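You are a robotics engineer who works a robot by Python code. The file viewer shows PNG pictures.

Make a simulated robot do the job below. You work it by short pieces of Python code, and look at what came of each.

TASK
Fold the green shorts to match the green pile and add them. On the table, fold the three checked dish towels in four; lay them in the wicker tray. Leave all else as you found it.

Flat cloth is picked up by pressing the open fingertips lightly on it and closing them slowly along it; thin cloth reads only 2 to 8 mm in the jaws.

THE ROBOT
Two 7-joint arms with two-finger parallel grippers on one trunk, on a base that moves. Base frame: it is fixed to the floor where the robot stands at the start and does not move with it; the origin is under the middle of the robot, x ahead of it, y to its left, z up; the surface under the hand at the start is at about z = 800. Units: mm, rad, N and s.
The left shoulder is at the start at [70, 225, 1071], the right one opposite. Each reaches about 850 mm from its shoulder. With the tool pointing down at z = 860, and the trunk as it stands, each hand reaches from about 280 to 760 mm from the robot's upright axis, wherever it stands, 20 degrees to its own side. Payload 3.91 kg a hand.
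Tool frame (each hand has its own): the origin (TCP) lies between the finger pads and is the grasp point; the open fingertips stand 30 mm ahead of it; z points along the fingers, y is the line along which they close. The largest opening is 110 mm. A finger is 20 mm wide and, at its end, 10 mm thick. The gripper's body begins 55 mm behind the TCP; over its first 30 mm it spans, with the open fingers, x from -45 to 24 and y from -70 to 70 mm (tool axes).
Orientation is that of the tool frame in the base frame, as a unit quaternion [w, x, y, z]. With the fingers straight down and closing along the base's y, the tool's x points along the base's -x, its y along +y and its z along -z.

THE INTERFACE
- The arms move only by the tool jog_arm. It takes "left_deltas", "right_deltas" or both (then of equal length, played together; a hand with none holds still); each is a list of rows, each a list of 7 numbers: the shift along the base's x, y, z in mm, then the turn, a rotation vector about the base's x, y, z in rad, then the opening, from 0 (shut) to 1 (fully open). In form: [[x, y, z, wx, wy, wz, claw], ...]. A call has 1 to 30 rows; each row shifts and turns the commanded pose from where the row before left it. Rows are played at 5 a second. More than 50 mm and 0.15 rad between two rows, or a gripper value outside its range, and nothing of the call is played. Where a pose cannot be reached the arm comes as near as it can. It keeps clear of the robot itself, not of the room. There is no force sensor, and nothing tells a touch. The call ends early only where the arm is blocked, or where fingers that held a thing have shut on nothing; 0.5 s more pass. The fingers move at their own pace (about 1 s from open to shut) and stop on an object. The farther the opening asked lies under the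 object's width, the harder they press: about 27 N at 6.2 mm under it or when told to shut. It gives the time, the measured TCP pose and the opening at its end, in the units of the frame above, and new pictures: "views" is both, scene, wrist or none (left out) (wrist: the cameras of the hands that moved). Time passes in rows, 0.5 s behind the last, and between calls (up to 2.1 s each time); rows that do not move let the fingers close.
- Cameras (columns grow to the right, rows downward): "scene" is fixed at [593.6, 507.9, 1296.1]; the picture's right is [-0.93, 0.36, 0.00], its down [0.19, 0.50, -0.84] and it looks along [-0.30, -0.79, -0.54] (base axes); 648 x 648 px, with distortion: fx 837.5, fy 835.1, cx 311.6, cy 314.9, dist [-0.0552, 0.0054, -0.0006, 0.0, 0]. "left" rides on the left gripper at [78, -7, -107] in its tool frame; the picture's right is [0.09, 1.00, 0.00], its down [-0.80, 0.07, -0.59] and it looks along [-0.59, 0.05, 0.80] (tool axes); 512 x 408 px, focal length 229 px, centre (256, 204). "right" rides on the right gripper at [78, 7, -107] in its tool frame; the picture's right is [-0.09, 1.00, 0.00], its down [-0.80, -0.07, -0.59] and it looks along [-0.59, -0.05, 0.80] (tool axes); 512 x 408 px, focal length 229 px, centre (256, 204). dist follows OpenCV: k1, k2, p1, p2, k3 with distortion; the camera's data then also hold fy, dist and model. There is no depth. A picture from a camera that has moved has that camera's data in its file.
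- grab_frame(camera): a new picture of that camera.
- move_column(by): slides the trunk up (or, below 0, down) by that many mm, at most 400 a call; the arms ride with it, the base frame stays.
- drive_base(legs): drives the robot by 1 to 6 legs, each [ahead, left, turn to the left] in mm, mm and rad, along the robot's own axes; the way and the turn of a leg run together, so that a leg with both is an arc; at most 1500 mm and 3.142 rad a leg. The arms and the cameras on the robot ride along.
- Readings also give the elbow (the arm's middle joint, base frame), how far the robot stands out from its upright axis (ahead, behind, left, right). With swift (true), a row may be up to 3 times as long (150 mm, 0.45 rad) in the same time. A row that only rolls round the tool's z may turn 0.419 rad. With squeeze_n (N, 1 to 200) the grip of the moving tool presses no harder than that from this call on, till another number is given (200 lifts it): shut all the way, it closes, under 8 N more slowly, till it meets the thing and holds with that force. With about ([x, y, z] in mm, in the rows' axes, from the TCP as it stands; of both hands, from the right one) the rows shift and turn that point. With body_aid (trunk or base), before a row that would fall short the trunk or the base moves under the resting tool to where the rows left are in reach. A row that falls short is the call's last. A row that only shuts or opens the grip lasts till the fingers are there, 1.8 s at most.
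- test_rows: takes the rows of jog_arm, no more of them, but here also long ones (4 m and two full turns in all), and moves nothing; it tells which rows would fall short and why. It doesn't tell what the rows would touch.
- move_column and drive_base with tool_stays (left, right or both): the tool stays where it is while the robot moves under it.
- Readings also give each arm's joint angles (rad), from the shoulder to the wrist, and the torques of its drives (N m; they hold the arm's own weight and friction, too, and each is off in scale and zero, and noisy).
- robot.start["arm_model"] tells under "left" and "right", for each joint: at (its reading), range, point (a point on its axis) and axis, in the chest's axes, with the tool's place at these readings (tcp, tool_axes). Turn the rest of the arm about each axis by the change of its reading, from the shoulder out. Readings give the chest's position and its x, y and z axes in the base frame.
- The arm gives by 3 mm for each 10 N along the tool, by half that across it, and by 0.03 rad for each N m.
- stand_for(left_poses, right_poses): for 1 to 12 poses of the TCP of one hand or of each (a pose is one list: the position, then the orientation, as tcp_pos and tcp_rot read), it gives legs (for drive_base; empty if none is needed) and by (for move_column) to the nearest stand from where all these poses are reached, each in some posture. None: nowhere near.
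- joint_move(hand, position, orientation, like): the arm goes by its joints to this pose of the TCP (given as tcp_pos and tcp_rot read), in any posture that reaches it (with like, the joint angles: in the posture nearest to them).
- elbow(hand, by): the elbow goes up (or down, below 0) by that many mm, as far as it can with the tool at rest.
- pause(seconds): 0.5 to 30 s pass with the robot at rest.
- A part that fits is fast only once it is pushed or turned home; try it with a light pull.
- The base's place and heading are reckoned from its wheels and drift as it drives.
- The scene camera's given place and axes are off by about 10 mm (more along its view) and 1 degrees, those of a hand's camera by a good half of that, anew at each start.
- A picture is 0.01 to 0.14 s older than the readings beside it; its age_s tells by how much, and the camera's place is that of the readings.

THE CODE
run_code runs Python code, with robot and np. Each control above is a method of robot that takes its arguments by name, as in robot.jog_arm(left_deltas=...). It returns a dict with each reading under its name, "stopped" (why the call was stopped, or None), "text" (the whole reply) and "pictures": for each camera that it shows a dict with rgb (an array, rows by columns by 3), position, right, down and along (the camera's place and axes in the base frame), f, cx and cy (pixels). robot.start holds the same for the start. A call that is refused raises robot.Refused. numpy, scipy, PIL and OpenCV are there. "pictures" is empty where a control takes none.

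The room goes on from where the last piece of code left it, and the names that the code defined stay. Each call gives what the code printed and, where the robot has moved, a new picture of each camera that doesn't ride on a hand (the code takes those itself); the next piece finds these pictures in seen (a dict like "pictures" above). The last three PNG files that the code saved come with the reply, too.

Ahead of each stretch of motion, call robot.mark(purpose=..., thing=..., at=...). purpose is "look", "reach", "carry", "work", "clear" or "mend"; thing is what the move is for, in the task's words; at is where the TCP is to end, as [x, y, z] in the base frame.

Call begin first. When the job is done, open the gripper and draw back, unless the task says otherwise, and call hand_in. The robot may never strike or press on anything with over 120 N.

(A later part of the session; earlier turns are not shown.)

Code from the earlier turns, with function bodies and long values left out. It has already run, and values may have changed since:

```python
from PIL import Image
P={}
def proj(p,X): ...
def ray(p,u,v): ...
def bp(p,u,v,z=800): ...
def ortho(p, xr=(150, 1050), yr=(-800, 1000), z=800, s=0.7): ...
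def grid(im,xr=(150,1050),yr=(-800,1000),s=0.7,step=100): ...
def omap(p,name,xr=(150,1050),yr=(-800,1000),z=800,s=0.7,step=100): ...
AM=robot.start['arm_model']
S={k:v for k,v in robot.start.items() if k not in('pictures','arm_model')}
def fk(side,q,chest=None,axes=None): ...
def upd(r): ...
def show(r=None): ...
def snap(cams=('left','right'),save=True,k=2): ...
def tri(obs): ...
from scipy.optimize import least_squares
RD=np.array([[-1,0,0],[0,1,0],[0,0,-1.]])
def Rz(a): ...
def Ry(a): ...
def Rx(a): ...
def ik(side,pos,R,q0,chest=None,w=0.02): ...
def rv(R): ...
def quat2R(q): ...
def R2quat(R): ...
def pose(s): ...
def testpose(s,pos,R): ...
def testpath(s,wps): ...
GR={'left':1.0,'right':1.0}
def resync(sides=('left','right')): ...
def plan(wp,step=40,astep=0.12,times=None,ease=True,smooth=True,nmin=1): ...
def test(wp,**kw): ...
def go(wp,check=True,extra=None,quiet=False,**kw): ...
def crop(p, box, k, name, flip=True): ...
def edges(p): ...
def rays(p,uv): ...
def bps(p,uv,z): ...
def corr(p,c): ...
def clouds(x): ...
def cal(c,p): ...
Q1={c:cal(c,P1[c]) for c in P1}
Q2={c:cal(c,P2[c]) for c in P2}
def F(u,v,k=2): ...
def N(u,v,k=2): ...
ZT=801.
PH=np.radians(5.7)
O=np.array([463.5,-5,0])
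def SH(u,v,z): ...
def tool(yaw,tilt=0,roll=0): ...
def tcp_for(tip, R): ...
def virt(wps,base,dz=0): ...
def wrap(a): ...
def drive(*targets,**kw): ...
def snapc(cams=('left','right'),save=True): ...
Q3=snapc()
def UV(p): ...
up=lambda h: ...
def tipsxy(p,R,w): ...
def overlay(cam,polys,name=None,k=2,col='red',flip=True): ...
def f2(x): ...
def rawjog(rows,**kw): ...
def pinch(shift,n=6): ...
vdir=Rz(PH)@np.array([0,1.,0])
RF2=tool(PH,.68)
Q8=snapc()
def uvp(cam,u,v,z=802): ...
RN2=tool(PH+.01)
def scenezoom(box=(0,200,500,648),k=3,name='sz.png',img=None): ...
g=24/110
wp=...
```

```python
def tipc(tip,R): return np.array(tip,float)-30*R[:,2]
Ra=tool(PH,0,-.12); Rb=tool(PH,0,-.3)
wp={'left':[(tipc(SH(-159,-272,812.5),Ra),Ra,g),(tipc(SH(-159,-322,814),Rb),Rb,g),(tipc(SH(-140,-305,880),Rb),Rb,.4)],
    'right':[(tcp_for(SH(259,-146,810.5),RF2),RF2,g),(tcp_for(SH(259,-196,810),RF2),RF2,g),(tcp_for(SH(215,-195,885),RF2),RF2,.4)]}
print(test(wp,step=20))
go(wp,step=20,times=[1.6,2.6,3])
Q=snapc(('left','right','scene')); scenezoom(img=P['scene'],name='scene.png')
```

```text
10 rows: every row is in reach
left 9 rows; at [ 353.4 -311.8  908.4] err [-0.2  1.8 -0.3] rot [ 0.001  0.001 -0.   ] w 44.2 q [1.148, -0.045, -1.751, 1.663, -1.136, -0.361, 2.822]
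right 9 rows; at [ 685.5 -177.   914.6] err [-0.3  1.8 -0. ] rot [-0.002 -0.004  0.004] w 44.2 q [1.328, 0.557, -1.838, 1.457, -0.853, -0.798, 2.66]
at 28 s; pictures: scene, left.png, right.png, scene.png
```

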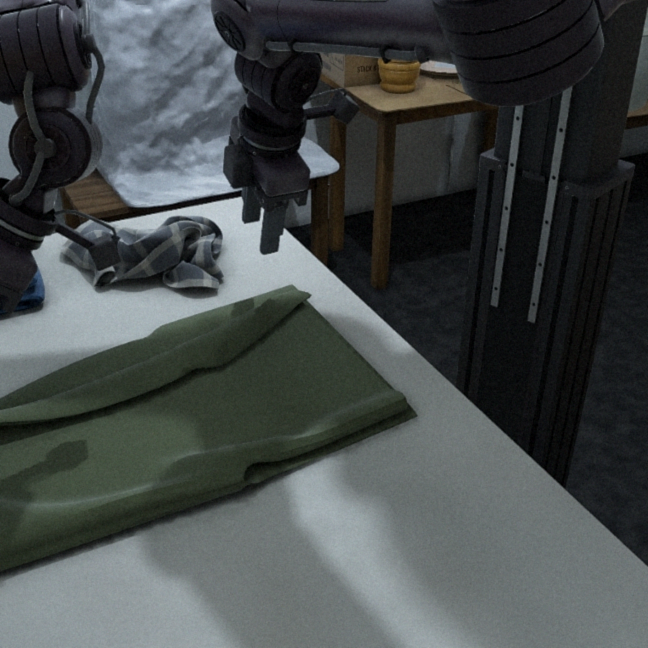

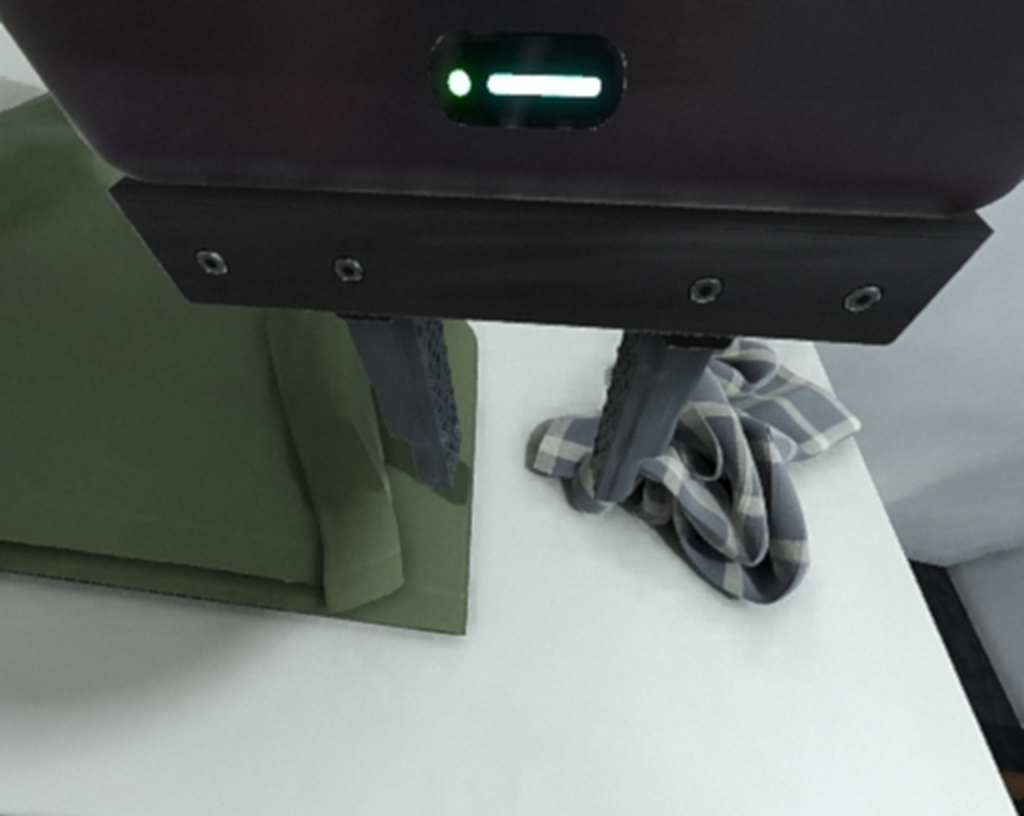

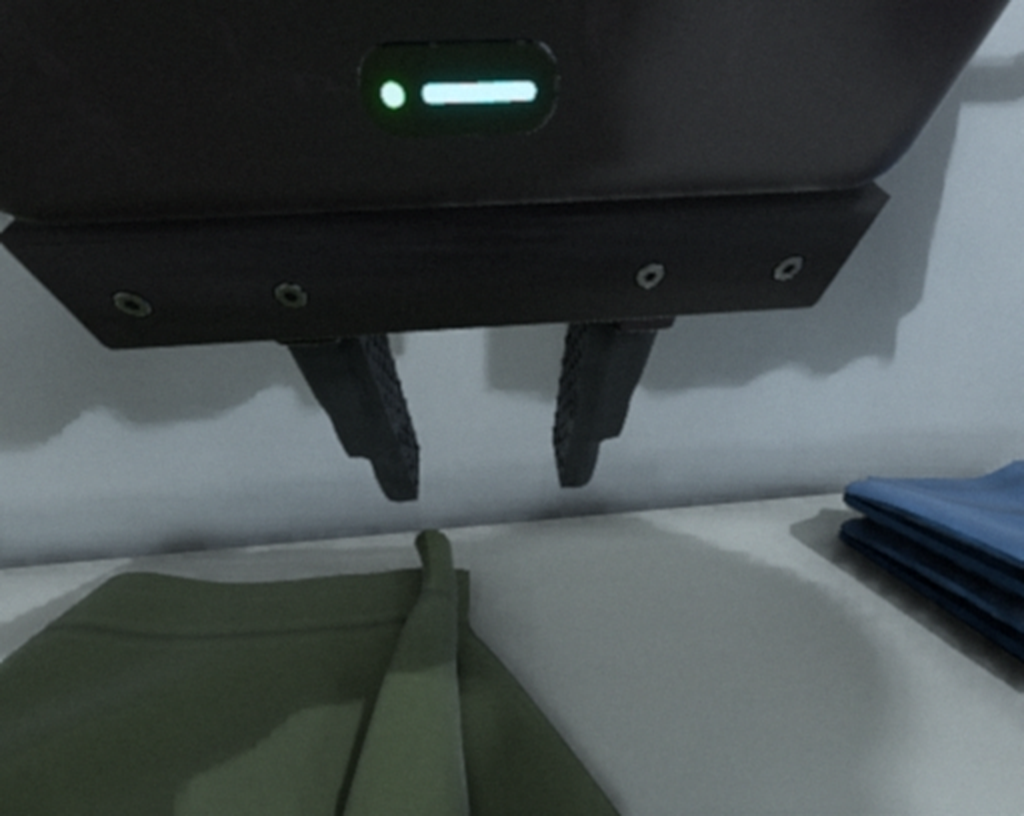

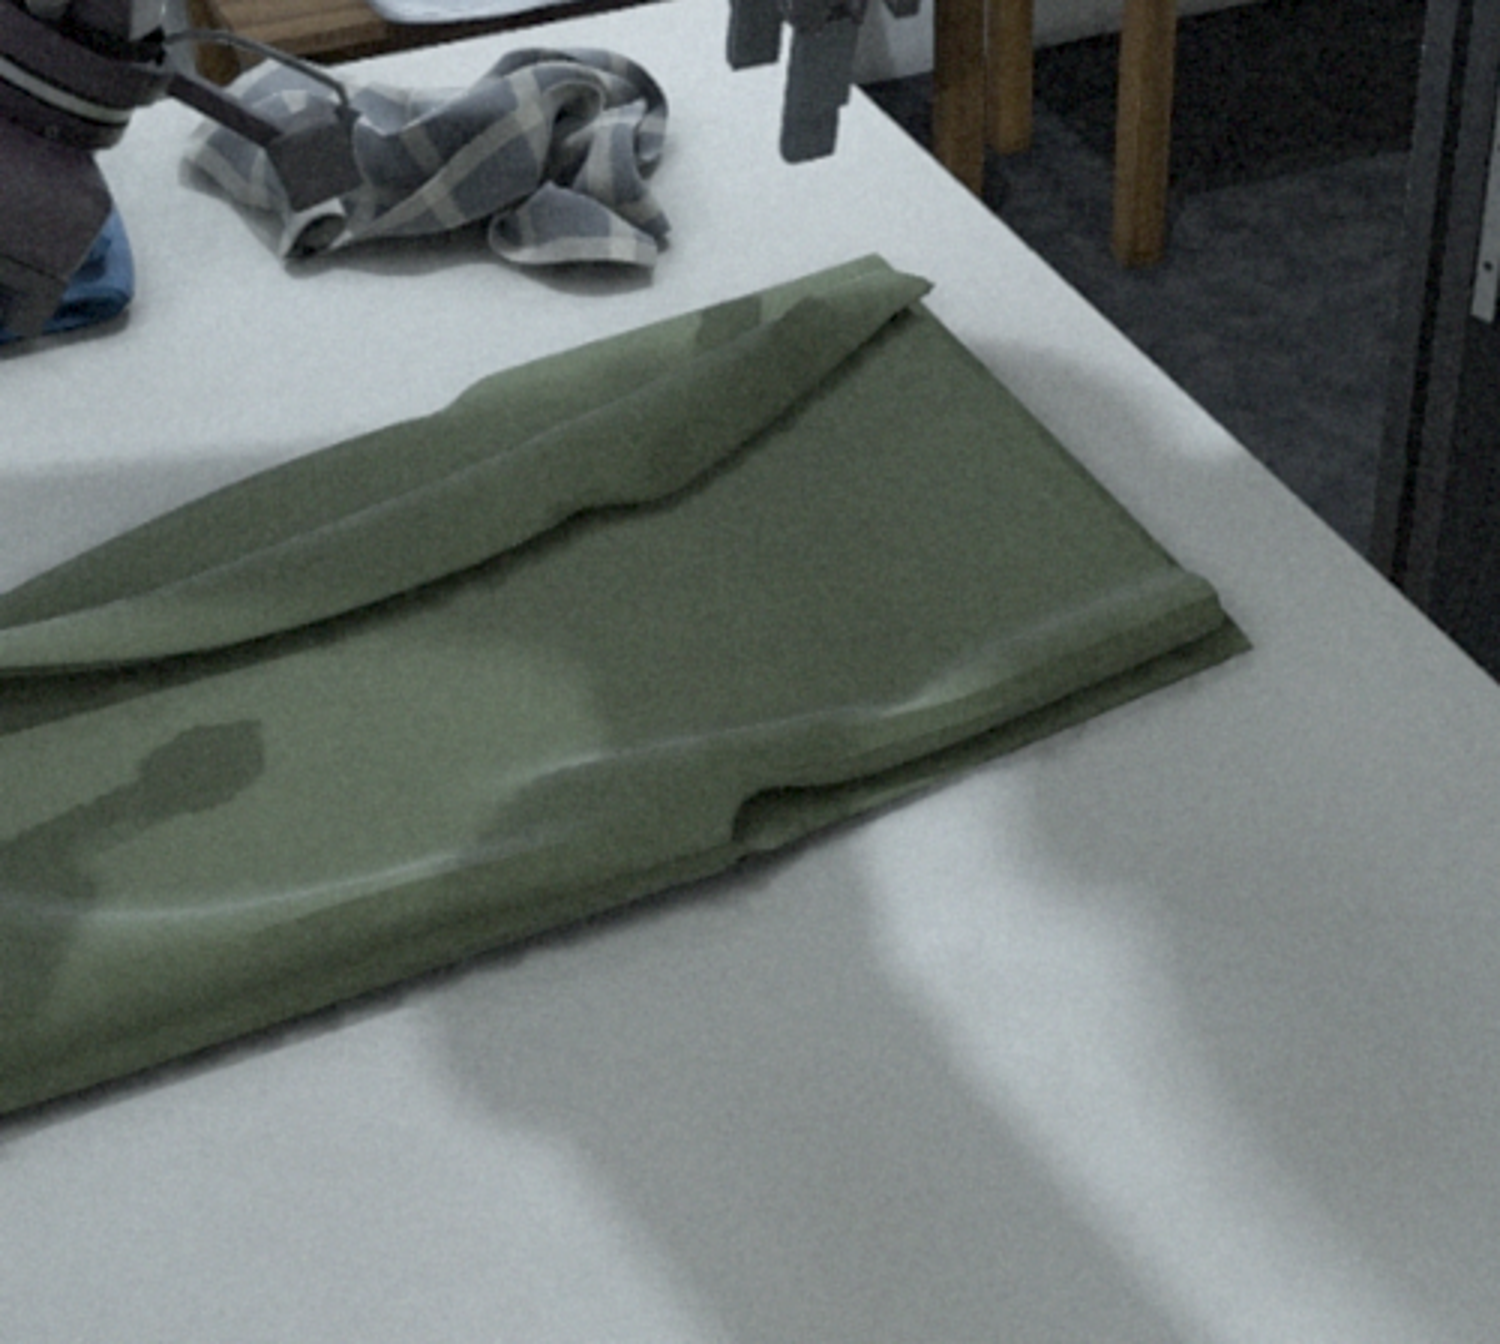

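```python
Q10={c:cal(c,P[c]) for c in P}
xr,yr=(200,820),(-400,100)
ims=[omap(Q10[c],None,xr,yr,z=808,s=1.0,step=50) for c in('scene','left','right')]
I=Image.new('RGB',(ims[0].width*3,ims[0].height))
for i,a in enumerate(ims): I.paste(a,(i*a.width,0))
I.save('z.png')
def ikw(side,pos,R,q0,base,cz=1321,j2min=-.1,w=.02):
    A=Rz(-base[2]); p=A@(np.array(pos,float)-[base[0],base[1],0]); R=A@R
    rg=np.array(AM[side]['range']); rg[1,0]=j2min; q0=np.clip(q0,rg[:,0]+1e-3,rg[:,1]-1e-3)
    def f(q):
        a,b,_=fk(side,q,[3,0,cz],np.eye(3))
        return np.r_[(a-p)/100,rv(b@R.T)*2,w*(q-q0)]
    r=least_squares(f,q0,bounds=(rg[:,0],rg[:,1]),max_nfev=80)
    a,b,pts=fk(side,r.x,[3,0,cz],np.eye(3))
    return r.x,np.linalg.norm(a-p),np.linalg.norm(rv(b@R.T)),pts@A+[base[0],base[1],0]
def TL(side,a,b=0,yaw=PH):
    # closing along u, camera outward; fingers lean toward +v by a, toward +u by b
    return Rz(yaw)@Rx(a)@Ry(-b)@Rz(-np.pi/2 if side=='left' else np.pi/2)@RD
Bn=S['robot x, y, heading']
for Bp in [(15,50,.7),(15,50,.6)]:
  print(Bp)
  for side,q,seq in [('left',np.array([.3,.1,-.2,1.5,0,-1.5,-1.5]),[(SH(17,-45,805),TL('left',.2),Bn),(SH(17,-45,1110),TL('left',.3,.5),Bn),([545,665,1070],TL('left',.7,.7),Bp),([425,655,950],TL('left',.65,.35),Bp),([305,645,832],TL('left',.6,0),Bp)]),
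                   ('right',np.array(S['right_joint angles'])-[0,0,0,0,0,0,1.5],[(SH(17,-225,805),TL('right',.2),Bn),(SH(17,-225,1110),TL('right',.3,.5),Bn),([562,490,1070],TL('right',.7,.5),Bp),([442,480,950],TL('right',.65,.35),Bp),([322,470,832],TL('right',.55,0),Bp)])]:
    for tip,R,B in seq:
        q,e,er,pts=ikw(side,tipc(tip,R),R,q,B); print(side,np.round(tip),q.round(2),round(e,1),round(er,2),'elbow',pts[3].round(0),'wrist',pts[5].round(0))
for nm,cam in [('Q1l',Q1['left']),('Q2r',Q2['right']),('Q3r',Q3['right'])]:
    print(nm,(np.array([512,408])-proj(cam,[593.6,507.9,1296.1])[0])*2)
```

```text
(15, 50, 0.7)
left [485. -48. 805.] [ 0.35 -0.05 -0.71  1.25  0.06 -1.62 -1.3 ] 0.0 0.0 elbow [ 138.  -14. 1046.] wrist [ 489.  -92. 1021.]
left [ 485.  -48. 1110.] [ 0.52  0.13 -0.78  2.08 -0.   -2.01 -1.22] 0.6 0.01 elbow [ 157.   51. 1069.] wrist [ 385. -115. 1294.]
left [ 545  665 1070] [ 0.89  0.24 -0.68  1.14 -0.21 -0.96 -1.59] 0.0 0.0 elbow [  67.  466. 1149.] wrist [ 415.  543. 1199.]
left [425 655 950] [ 0.67  0.36 -0.72  1.3  -0.17 -1.24 -1.51] 0.0 0.0 elbow [   8.  459. 1107.] wrist [ 362.  523. 1115.]
left [305 645 832] [ 0.51  0.4  -0.75  1.24 -0.13 -1.4  -1.45] 0.0 0.0 elbow [ -27.  444. 1084.] wrist [ 317.  521. 1014.]
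right [ 503. -227.  805.] [ 1.17  0.78 -1.82  1.68 -0.87 -0.26  1.13] 0.0 0.0 elbow [ 483. -537. 1228.] wrist [ 507. -271. 1021.]
right [ 503. -227. 1110.] [ 1.75  0.97 -1.55  2.47 -1.47 -0.36  1.91] 0.0 0.0 elbow [ 479. -581. 1356.] wrist [ 404. -295. 1294.]
right [ 562  490 1070] [ 1.56  0.41 -1.72  1.42 -0.75 -0.51  1.62] 0.0 0.0 elbow [ 495.   27. 1318.] wrist [ 469.  356. 1218.]
right [442 480 950] [ 1.38  0.32 -1.81  1.5  -0.64 -0.6   1.66] 0.0 0.0 elbow [ 479.   49. 1263.] wrist [ 379.  348. 1115.]
right [322 470 832] [ 1.18  0.17 -1.86  1.31 -0.55 -0.32  1.56] 0.0 0.0 elbow [ 443.   76. 1203.] wrist [ 333.  356. 1020.]
(15, 50, 0.6)
left [485. -48. 805.] [ 0.35 -0.05 -0.71  1.25  0.06 -1.62 -1.3 ] 0.0 0.0 elbow [ 138.  -14. 1046.] wrist [ 489.  -92. 1021.]
left [ 485.  -48. 1110.] [ 0.52  0.13 -0.78  2.08 -0.   -2.01 -1.22] 0.6 0.01 elbow [ 157.   51. 1069.] wrist [ 385. -115. 1294.]
left [ 545  665 1070] [ 0.8   0.37 -0.59  1.27 -0.23 -1.01 -1.57] 0.0 0.0 elbow [  68.  477. 1136.] wrist [ 415.  543. 1199.]
left [425 655 950] [ 0.56  0.47 -0.61  1.42 -0.19 -1.27 -1.48] 0.0 0.0 elbow [   7.  468. 1100.] wrist [ 362.  523. 1115.]
left [305 645 832] [ 0.4   0.49 -0.63  1.34 -0.15 -1.42 -1.42] 0.0 0.0 elbow [ -29.  452. 1080.] wrist [ 317.  521. 1014.]
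right [ 503. -227.  805.] [ 1.17  0.78 -1.82  1.68 -0.87 -0.26  1.13] 0.0 0.0 elbow [ 483. -537. 1228.] wrist [ 507. -271. 1021.]
right [ 503. -227. 1110.] [ 1.75  0.97 -1.55  2.47 -1.47 -0.36  1.91] 0.0 0.0 elbow [ 479. -581. 1356.] wrist [ 404. -295. 1294.]
right [ 562  490 1070] [ 1.56  0.25 -1.73  1.3  -0.73 -0.46  1.59] 0.0 0.0 elbow [ 474.   25. 1317.] wrist [ 469.  356. 1218.]
right [442 480 950] [ 1.38  0.17 -1.82  1.4  -0.63 -0.55  1.62] 0.0 0.0 elbow [ 459.   42. 1262.] wrist [ 379.  348. 1115.]
right [322 470 832] [ 1.18  0.03 -1.88  1.2  -0.57 -0.27  1.53] 0.0 0.0 elbow [ 420.   68. 1202.] wrist [ 333.  356. 1020.]
Q1l [-202.04   -23.632]
Q2r [-55.654 236.561]
Q3r [267.082 228.052]
at 28 s; pictures: z.png
```

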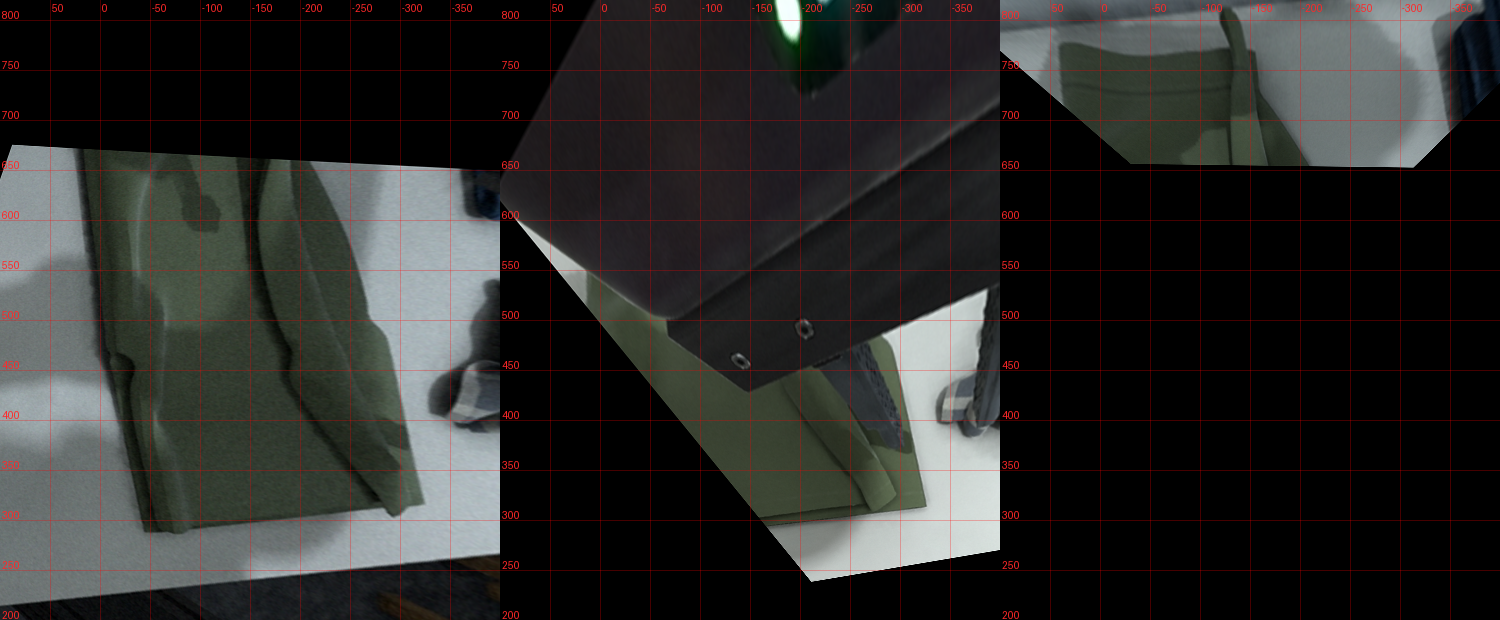

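```python
def jpath(side,q1,n=9):
    q0=np.array(S[side+'_joint angles'])
    for t in np.linspace(0,1,n):
        a,b,pts=fk(side,q0+t*(np.array(q1)-q0)); print(round(t,2),'tcp',a.round(0),'z',b[:,2].round(2),'elbow',pts[3].round(0),'wrist',pts[5].round(0))
RL=TL('left',.12); pL=tipc(SH(17,60,900),RL)
qA,e,er,pts=ikw('left',pL,RL,np.array([.3,.2,-.5,1.5,0,-1.5,-1.3]),Bn); print(qA,e,er)
jpath('left',qA); print(S['right_elbow'],fk('right',S['right_joint angles'])[2][4:].round(0))
```

```text
[ 0.32  -0.004 -0.34   1.533 -0.065 -1.838 -1.526] 0.0052114272423599665 6.301633635382556e-05
0.0 tcp [ 352. -313.  910.] z [ 0.03 -0.29 -0.96] elbow [ 282.   44. 1195.] wrist [ 346. -257. 1091.]
0.12 tcp [ 415. -360.  960.] z [ 0.25 -0.45 -0.86] elbow [ 270.   39. 1171.] wrist [ 367. -275. 1123.]
0.25 tcp [ 483. -365. 1013.] z [ 0.47 -0.48 -0.74] elbow [ 256.   35. 1147.] wrist [ 393. -275. 1155.]
0.38 tcp [ 545. -329. 1053.] z [ 0.64 -0.38 -0.67] elbow [ 240.   30. 1126.] wrist [ 424. -257. 1180.]
0.5 tcp [ 591. -260. 1069.] z [ 0.72 -0.2  -0.66] elbow [ 221.   24. 1105.] wrist [ 453. -222. 1195.]
0.62 tcp [ 609. -173. 1058.] z [ 0.69 -0.01 -0.73] elbow [ 201.   19. 1086.] wrist [ 479. -172. 1196.]
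0.75 tcp [ 595.  -83. 1024.] z [ 0.53  0.15 -0.84] elbow [ 178.   12. 1070.] wrist [ 494. -110. 1183.]
0.88 tcp [548.  -5. 977.] z [ 0.28  0.2  -0.94] elbow [ 154.    6. 1055.] wrist [ 495.  -42. 1155.]
1.0 tcp [476.  50. 927.] z [-0.02  0.12 -0.99] elbow [ 127.   -2. 1042.] wrist [ 479.   28. 1116.]
[506.0, -467.0, 1252.0] [[ 570. -215. 1134.]
 [ 564. -190. 1064.]
 [ 598. -187. 1021.]]
at 28 s; pictures: none, as the robot has not moved
```

```python
for Bp in [(25,-30,.7),(20,0,.65)]:
  print(Bp)
  for side,q,seq in [('left',np.array(S['left_joint angles'])-[0,0,0,0,0,0,1.5],[(SH(17,-45,805),TL('left',.05),Bn),(SH(17,-45,1095),TL('left',.1,.5),Bn),([545,665,1070],TL('left',.7,.7),Bp),([425,655,950],TL('left',.65,.35),Bp),([305,645,832],TL('left',.6,0),Bp)]),
                   ('right',np.array(S['right_joint angles'])-[0,0,0,0,0,0,1.5],[(SH(17,-225,805),TL('right',.05),Bn),(SH(17,-225,1095),TL('right',.1,.4),Bn),([562,490,1070],TL('right',.7,.5),Bp),([442,480,950],TL('right',.65,.35),Bp),([322,470,832],TL('right',.55,0),Bp)])]:
    for tip,R,B in seq:
        q,e,er,pts=ikw(side,tipc(tip,R),R,q,B); print(side,np.round(tip),q.round(2),round(e,1),round(er,2),'elbow',pts[3].round(0),'j5',pts[4].round(0),'wrist',pts[5].round(0))
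def tp(seq): return [(tipc(t,R),R,0) for t,R in seq]
Bp=(25,-30,.7)
l=tp([(SH(17,-45,880),TL('left',.05)),(SH(17,-45,805),TL('left',.05)),(SH(17,-45,1095),TL('left',.1,.5))])+virt(tp([([545,665,1070],TL('left',.7,.7)),([425,655,950],TL('left',.65,.35)),([305,645,832],TL('left',.6,0))]),Bp)
r=tp([(SH(17,-225,880),TL('right',.05)),(SH(17,-225,805),TL('right',.05)),(SH(17,-225,1095),TL('right',.1,.4))])+virt(tp([([562,490,1070],TL('right',.7,.5)),([442,480,950],TL('right',.65,.35)),([322,470,832],TL('right',.55,0))]),Bp)
print(test({'left':l,'right':r},smooth=False))
```

```text
(25, -30, 0.7)
left [485. -48. 805.] [ 1.29  0.06 -1.96  1.09 -1.12 -0.1   0.73] 0.0 0.0 elbow [ 280.   83. 1233.] j5 [ 491.  -56. 1100.] wrist [ 486.  -59. 1025.]
left [ 485.  -48. 1095.] [ 1.78  0.41 -1.65  1.99 -1.42 -0.33  1.21] 0.0 0.0 elbow [ 228.  170. 1379.] j5 [ 367.  -78. 1361.] wrist [ 382.  -78. 1287.]
left [ 545  665 1070] [ 1.73  0.23 -2.38  0.86 -0.42 -0.14  0.02] 0.1 0.0 elbow [ 122.  418. 1356.] j5 [ 370.  510. 1249.] wrist [ 415.  543. 1199.]
left [425 655 950] [ 1.66  0.28 -2.42  1.02 -0.69 -0.23  0.18] 0.0 0.0 elbow [ 111.  429. 1334.] j5 [ 343.  492. 1180.] wrist [ 362.  523. 1115.]
left [305 645 832] [ 1.43  0.24 -2.45  0.85 -0.89 -0.15  0.25] 0.0 0.0 elbow [ 118.  417. 1266.] j5 [ 323.  489. 1081.] wrist [ 317.  521. 1014.]
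right [ 503. -227.  805.] [ 1.18  0.66 -1.8   1.61 -1.06 -0.3   1.24] 0.0 0.0 elbow [ 491. -500. 1223.] j5 [ 526. -247. 1096.] wrist [ 504. -238. 1025.]
right [ 503. -227. 1095.] [ 1.95  0.77 -1.77  2.32 -1.47 -0.17  1.9 ] 0.0 0.0 elbow [ 489. -531. 1403.] j5 [ 402. -261. 1369.] wrist [ 420. -256. 1297.]
right [ 562  490 1070] [ 1.65  0.08 -1.9   1.05 -0.7  -0.33  1.73] 0.0 0.0 elbow [ 456.   31. 1338.] j5 [ 461.  310. 1277.] wrist [ 469.  356. 1218.]
right [442 480 950] [ 1.47  0.   -1.95  1.14 -0.62 -0.41  1.78] 0.0 0.0 elbow [ 439.   48. 1284.] j5 [ 387.  309. 1178.] wrist [ 379.  348. 1115.]
right [322 470 832] [ 1.02 -0.1  -1.55  0.86 -0.66 -0.34  1.24] 0.5 0.0 elbow [ 384.   43. 1166.] j5 [ 361.  313. 1076.] wrist [ 333.  355. 1019.]
(20, 0, 0.65)
left [485. -48. 805.] [ 1.29  0.06 -1.96  1.09 -1.12 -0.1   0.73] 0.0 0.0 elbow [ 280.   83. 1233.] j5 [ 491.  -56. 1100.] wrist [ 486.  -59. 1025.]
left [ 485.  -48. 1095.] [ 1.78  0.41 -1.65  1.99 -1.42 -0.33  1.21] 0.0 0.0 elbow [ 228.  170. 1379.] j5 [ 367.  -78. 1361.] wrist [ 382.  -78. 1287.]
left [ 545  665 1070] [ 1.79  0.32 -2.36  1.04 -0.47 -0.25  0.06] 0.0 0.0 elbow [ 117.  458. 1371.] j5 [ 371.  516. 1254.] wrist [ 415.  543. 1199.]
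left [425 655 950] [ 1.7   0.35 -2.39  1.16 -0.74 -0.32  0.24] 0.0 0.0 elbow [ 111.  466. 1343.] j5 [ 345.  498. 1183.] wrist [ 362.  523. 1115.]
left [305 645 832] [ 1.46  0.31 -2.42  1.02 -0.93 -0.24  0.34] 0.0 0.0 elbow [ 119.  457. 1277.] j5 [ 326.  495. 1083.] wrist [ 317.  521. 1014.]
right [ 503. -227.  805.] [ 1.18  0.66 -1.8   1.61 -1.06 -0.3   1.24] 0.0 0.0 elbow [ 491. -500. 1223.] j5 [ 526. -247. 1096.] wrist [ 504. -238. 1025.]
right [ 503. -227. 1095.] [ 1.95  0.77 -1.77  2.32 -1.47 -0.17  1.9 ] 0.0 0.0 elbow [ 489. -531. 1403.] j5 [ 402. -261. 1369.] wrist [ 420. -256. 1297.]
right [ 562  490 1070] [ 1.65  0.12 -1.89  1.14 -0.69 -0.35  1.72] 0.0 0.0 elbow [ 459.   32. 1341.] j5 [ 462.  310. 1277.] wrist [ 469.  356. 1218.]
right [442 480 950] [ 1.47  0.03 -1.95  1.23 -0.61 -0.44  1.77] 0.0 0.0 elbow [ 444.   50. 1286.] j5 [ 389.  309. 1178.] wrist [ 379.  348. 1115.]
right [322 470 832] [ 1.21 -0.1  -1.93  1.   -0.56 -0.17  1.59] 0.0 0.0 elbow [ 401.   68. 1210.] j5 [ 350.  319. 1083.] wrist [ 333.  356. 1020.]
42 rows: every row is in reach
at 28 s; pictures: scene
```

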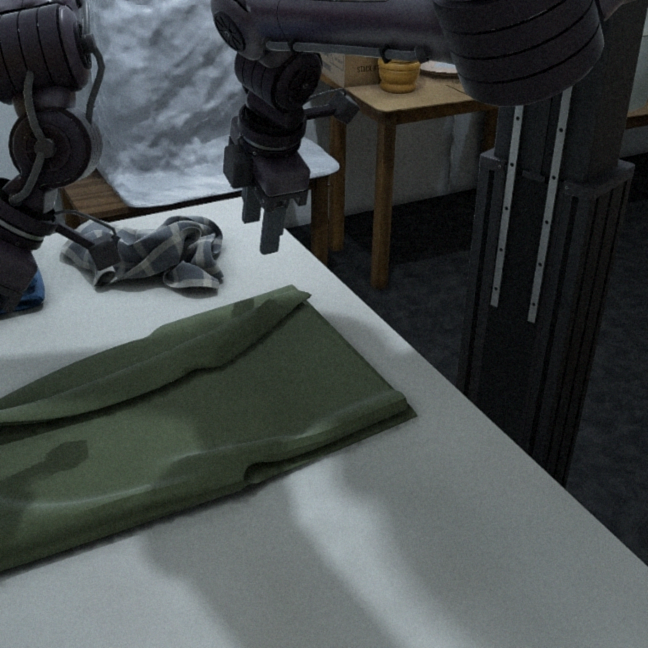

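```python
RLg=TL('left',0); RRg=TL('right',0); g=60/110
wp={'left':[(SH(-110,-130,940),tool(PH-.6),.45),(SH(-30,30,945),tool(PH-1.25),g),(SH(15,50,945),RLg,g),(None,None,None)],
    'right':[(SH(190,-175,925),tool(PH+.45,.45),.45),(SH(80,-140,905),tool(PH+1.1,.15),g),(SH(5,-122,865),RRg,g),(SH(5,-128,841),RRg,g)]}
print(test(wp))
robot.mark(purpose='mend',thing='the green shorts',at=SH(5,-300,841).tolist())
go(wp); Q11=snapc()
```

```text
18 rows: every row is in reach
left 18 rows; at [473.5  48.1 945. ] err [0.  1.9 0. ] rot [0.001 0.004 0.002] w 60.2 q [1.721, 0.337, -2.182, 1.478, -1.025, 0.187, 0.808]
right 18 rows; at [ 481.6 -130.   841.6] err [0.4 1.9 0.6] rot [0.003 0.003 0.004] w 59.2 q [1.401, 0.241, -2.079, 1.435, -1.002, -0.093, 1.55]
at 33 s; pictures: scene, left.png, right.png
```

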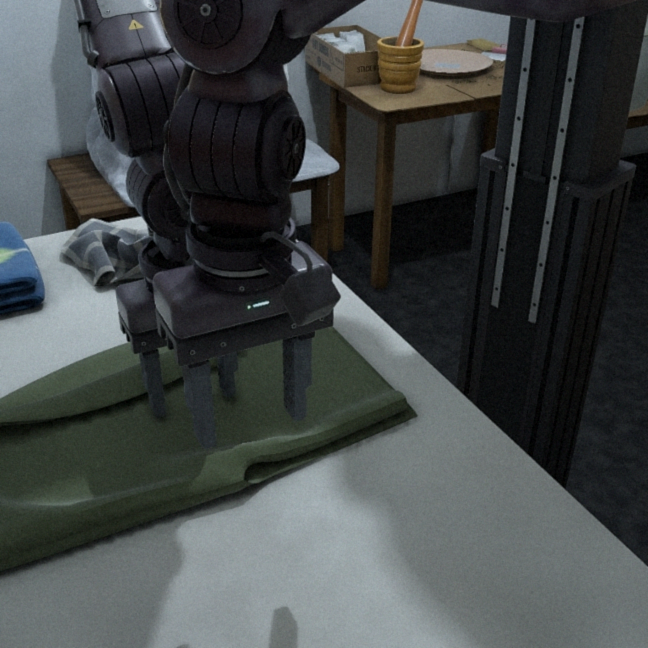

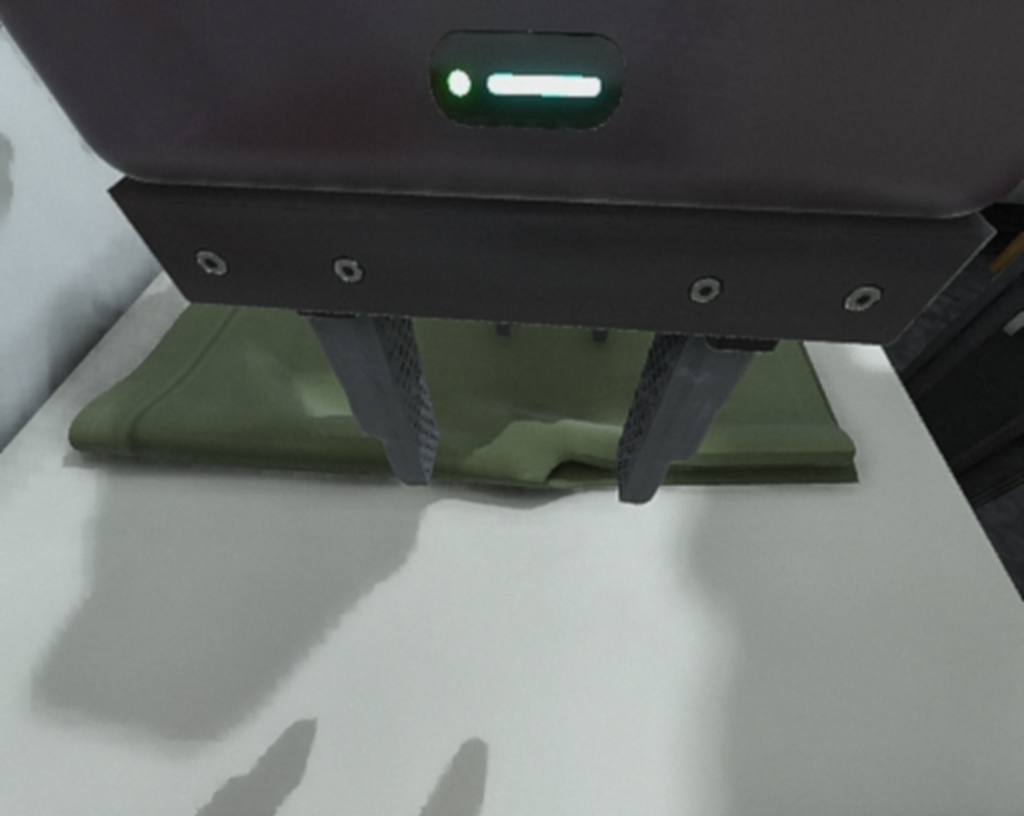

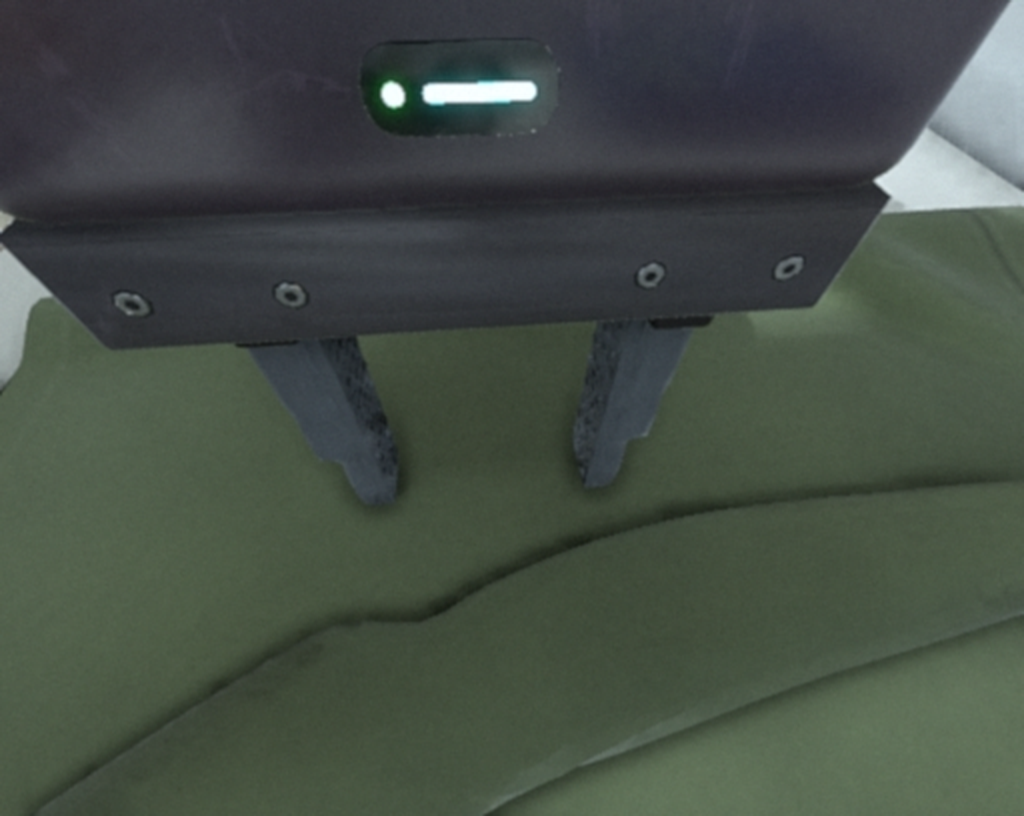

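```python
wp={'right':[(SH(3,-150,838.5),RRg,g),(SH(-2,-290,839),RRg,g),(SH(5,-290,875),RRg,g),(SH(15,-250,915),RRg,g)]}
print(test(wp,step=25))
go(wp,step=25); Q12=snapc(('left','right','scene')); scenezoom(img=P['scene'],name='scene.png')
```

```text
12 rows: every row is in reach
right 12 rows; at [ 503.6 -251.5  915.6] err [0.3 0.8 0.6] rot [0.003 0.003 0.004] w 59.2 q [1.585, 0.696, -2.079, 1.868, -1.084, -0.131, 1.477]
at 36 s; pictures: scene, left.png, right.png, scene.png
```

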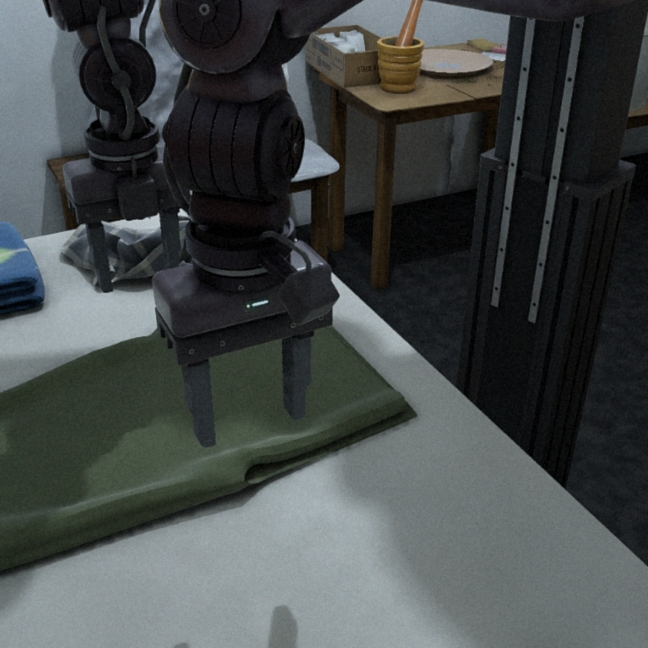

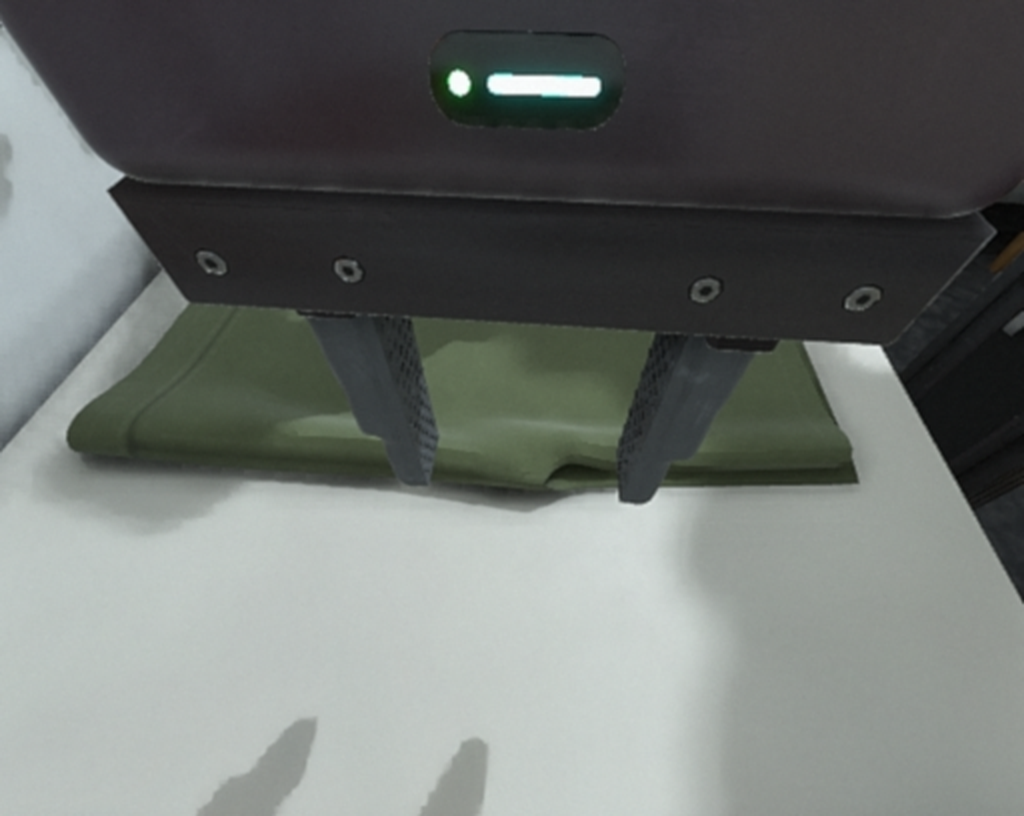

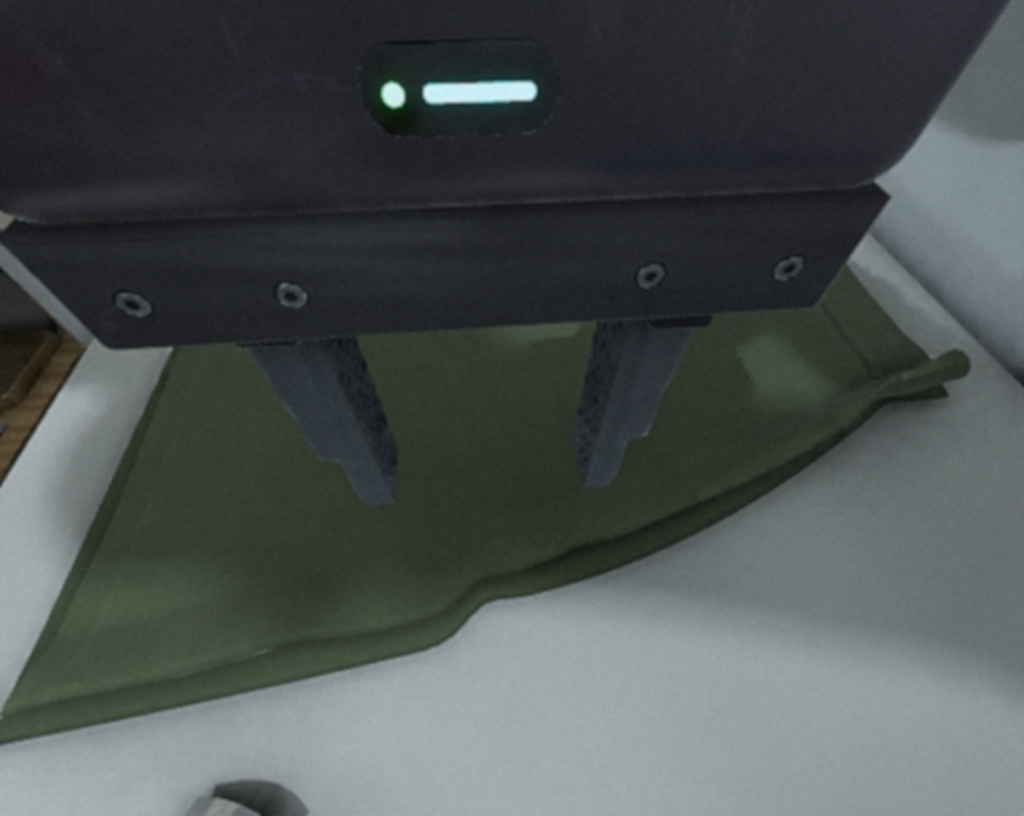

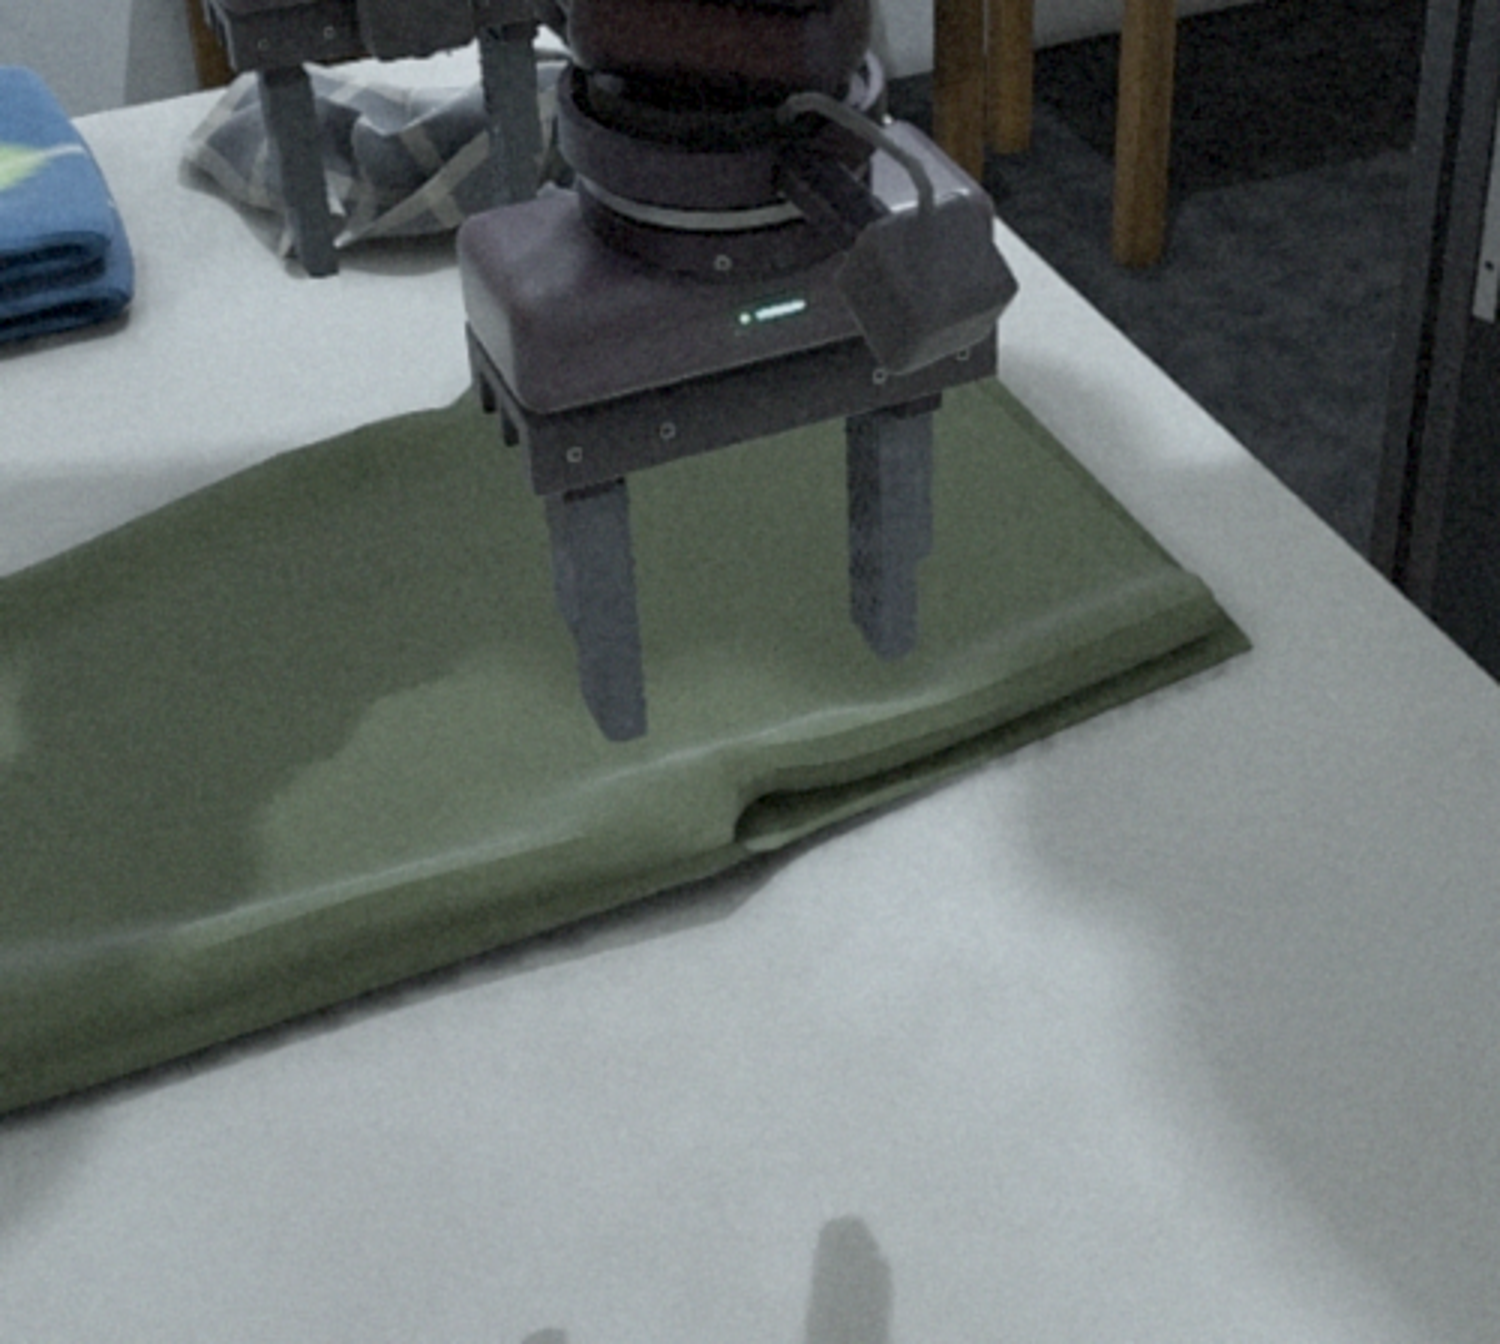

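```python
R_=Q12['right'];L=Q12['left']
print('upper edge',uvp(R_,530,562,810),'lower',uvp(R_,530,595),'waist corner low',uvp(R_,947,396,804),'hem',uvp(R_,60,590,805),uvp(R_,175,350,803))
print('fold',uvp(L,78,445,812),uvp(L,450,478,808),'crotch',uvp(L,545,482,806),'hem in',uvp(L,858,483))
g=70/110
GL=SH(20,-48,833); GRt=SH(20,-226,833)
robot.mark(purpose='reach',thing='the green shorts',at=GL.tolist())
wp={'left':[(GL+up(35)+6*vdir,RLg,g),(GL,RLg,g)],'right':[(GRt+up(30),RRg,g),(GRt,RRg,g)]}
print(test(wp,step=25)); go(wp,step=25); Q13=snapc()
```

```text
upper edge [  32.7 -257.7  810. ] lower [  31.5 -270.1  802. ] waist corner low [ 295.5 -179.9  804. ] hem [-180.4 -248.9  805. ] [-182.1  -96.3  803. ]
fold [291.8   5.4 812. ] [ 60.9   3.4 808. ] crotch [  4.7  -0.5 806. ] hem in [-182.6  -20.2  802. ]
8 rows: every row is in reach
left 8 rows; at [488.1 -50.1 834.9] err [-0.1  0.7  1.9] rot [0.003 0.    0.004] w 70.2 q [1.44, 0.026, -2.21, 1.18, -0.923, 0.101, 0.892]
right 8 rows; at [ 506.8 -227.8  834.9] err [1.  0.1 1.9] rot [-0.     0.003  0.004] w 70.2 q [1.417, 0.531, -2.128, 1.616, -0.941, -0.161, 1.412]
at 38 s; pictures: scene, left.png, right.png
```

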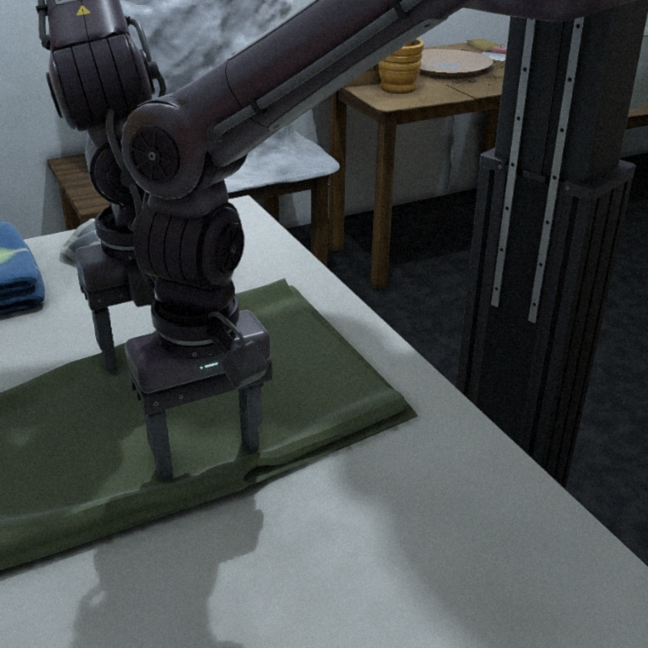

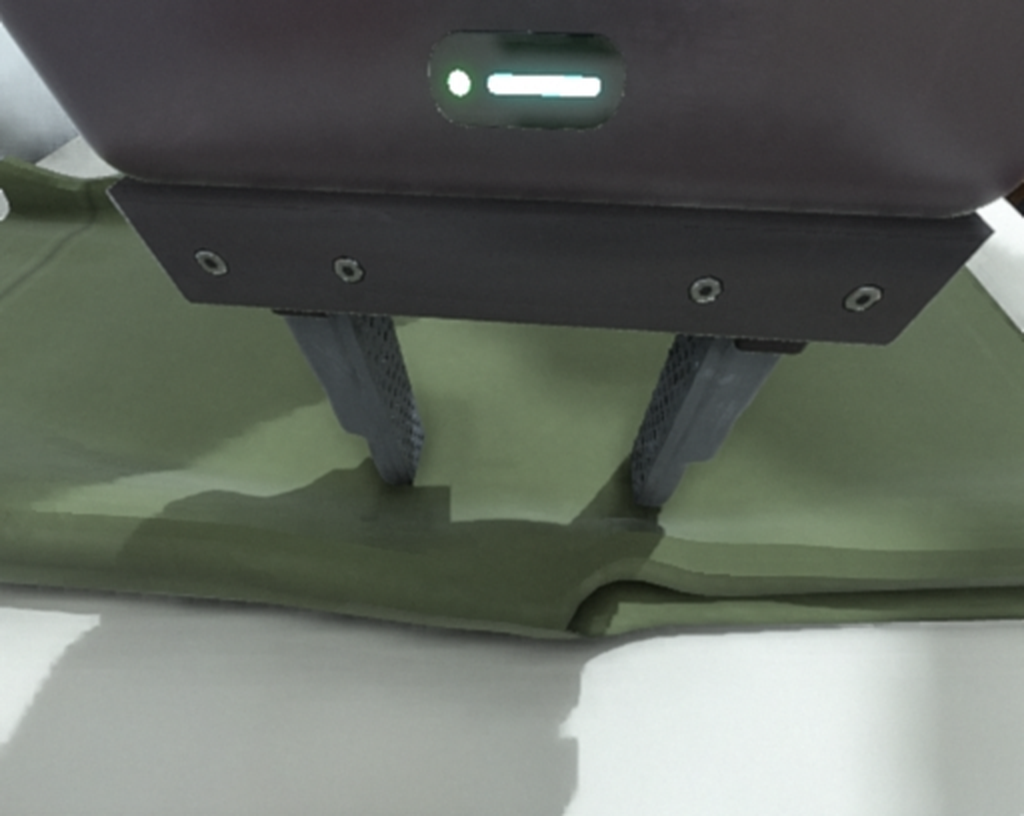

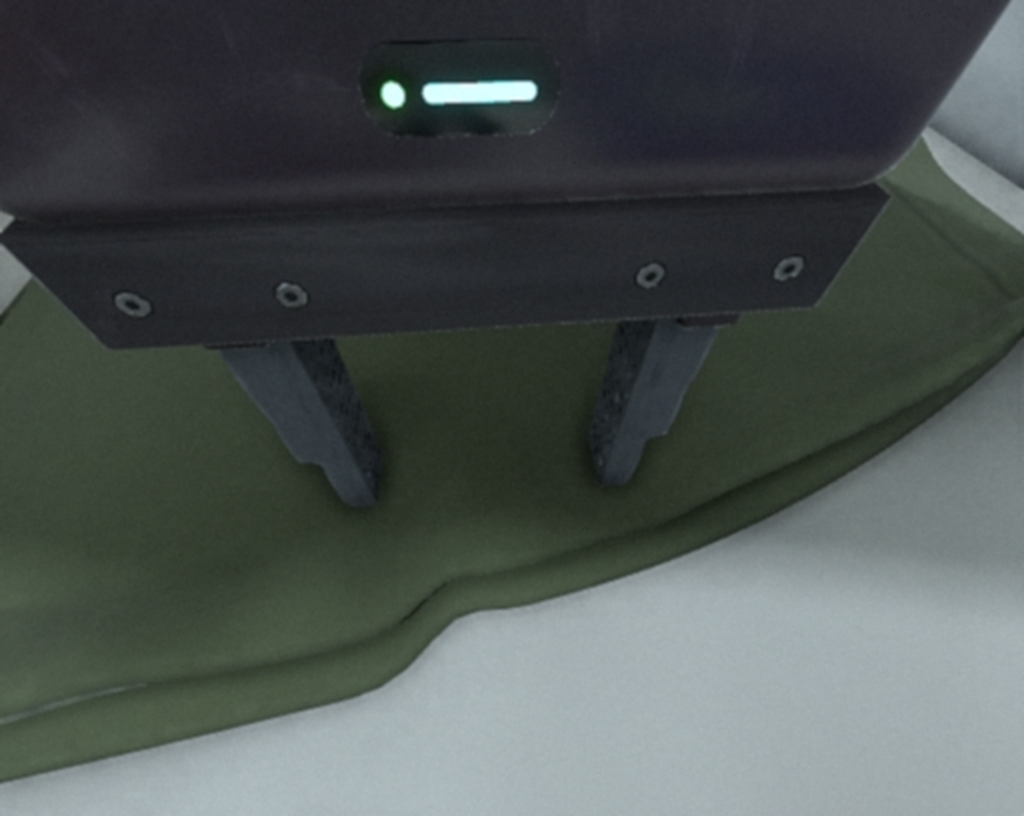

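```python
def pinch2(sides,press=1.5,n=8,shift=None):
    rows={}
    for s in sides:
        d=np.zeros(3) if shift is None else np.array(shift[s],float)
        gs=[GR[s]]+np.linspace(GR[s],0,n+1)[1:].tolist()+[0]
        rows[s]=[list(d/n*(i>1)-up(press)*(i==0))+[0,0,0,gs[i]] for i in range(n+2)]
    return rawjog(rows)
pinch2(['left','right'])
Q14=snapc(('left','right','scene')); scenezoom(img=P['scene'],name='scene.png')
```

```text
left at [489.  -51.4 834.7] err [ 0.8 -0.6  3.2] w 9.8 stopped None
right at [ 507.  -226.2  836.4] err [1.2 1.7 4.9] w 8.2 stopped None
at 41 s; pictures: scene, left.png, right.png, scene.png
```

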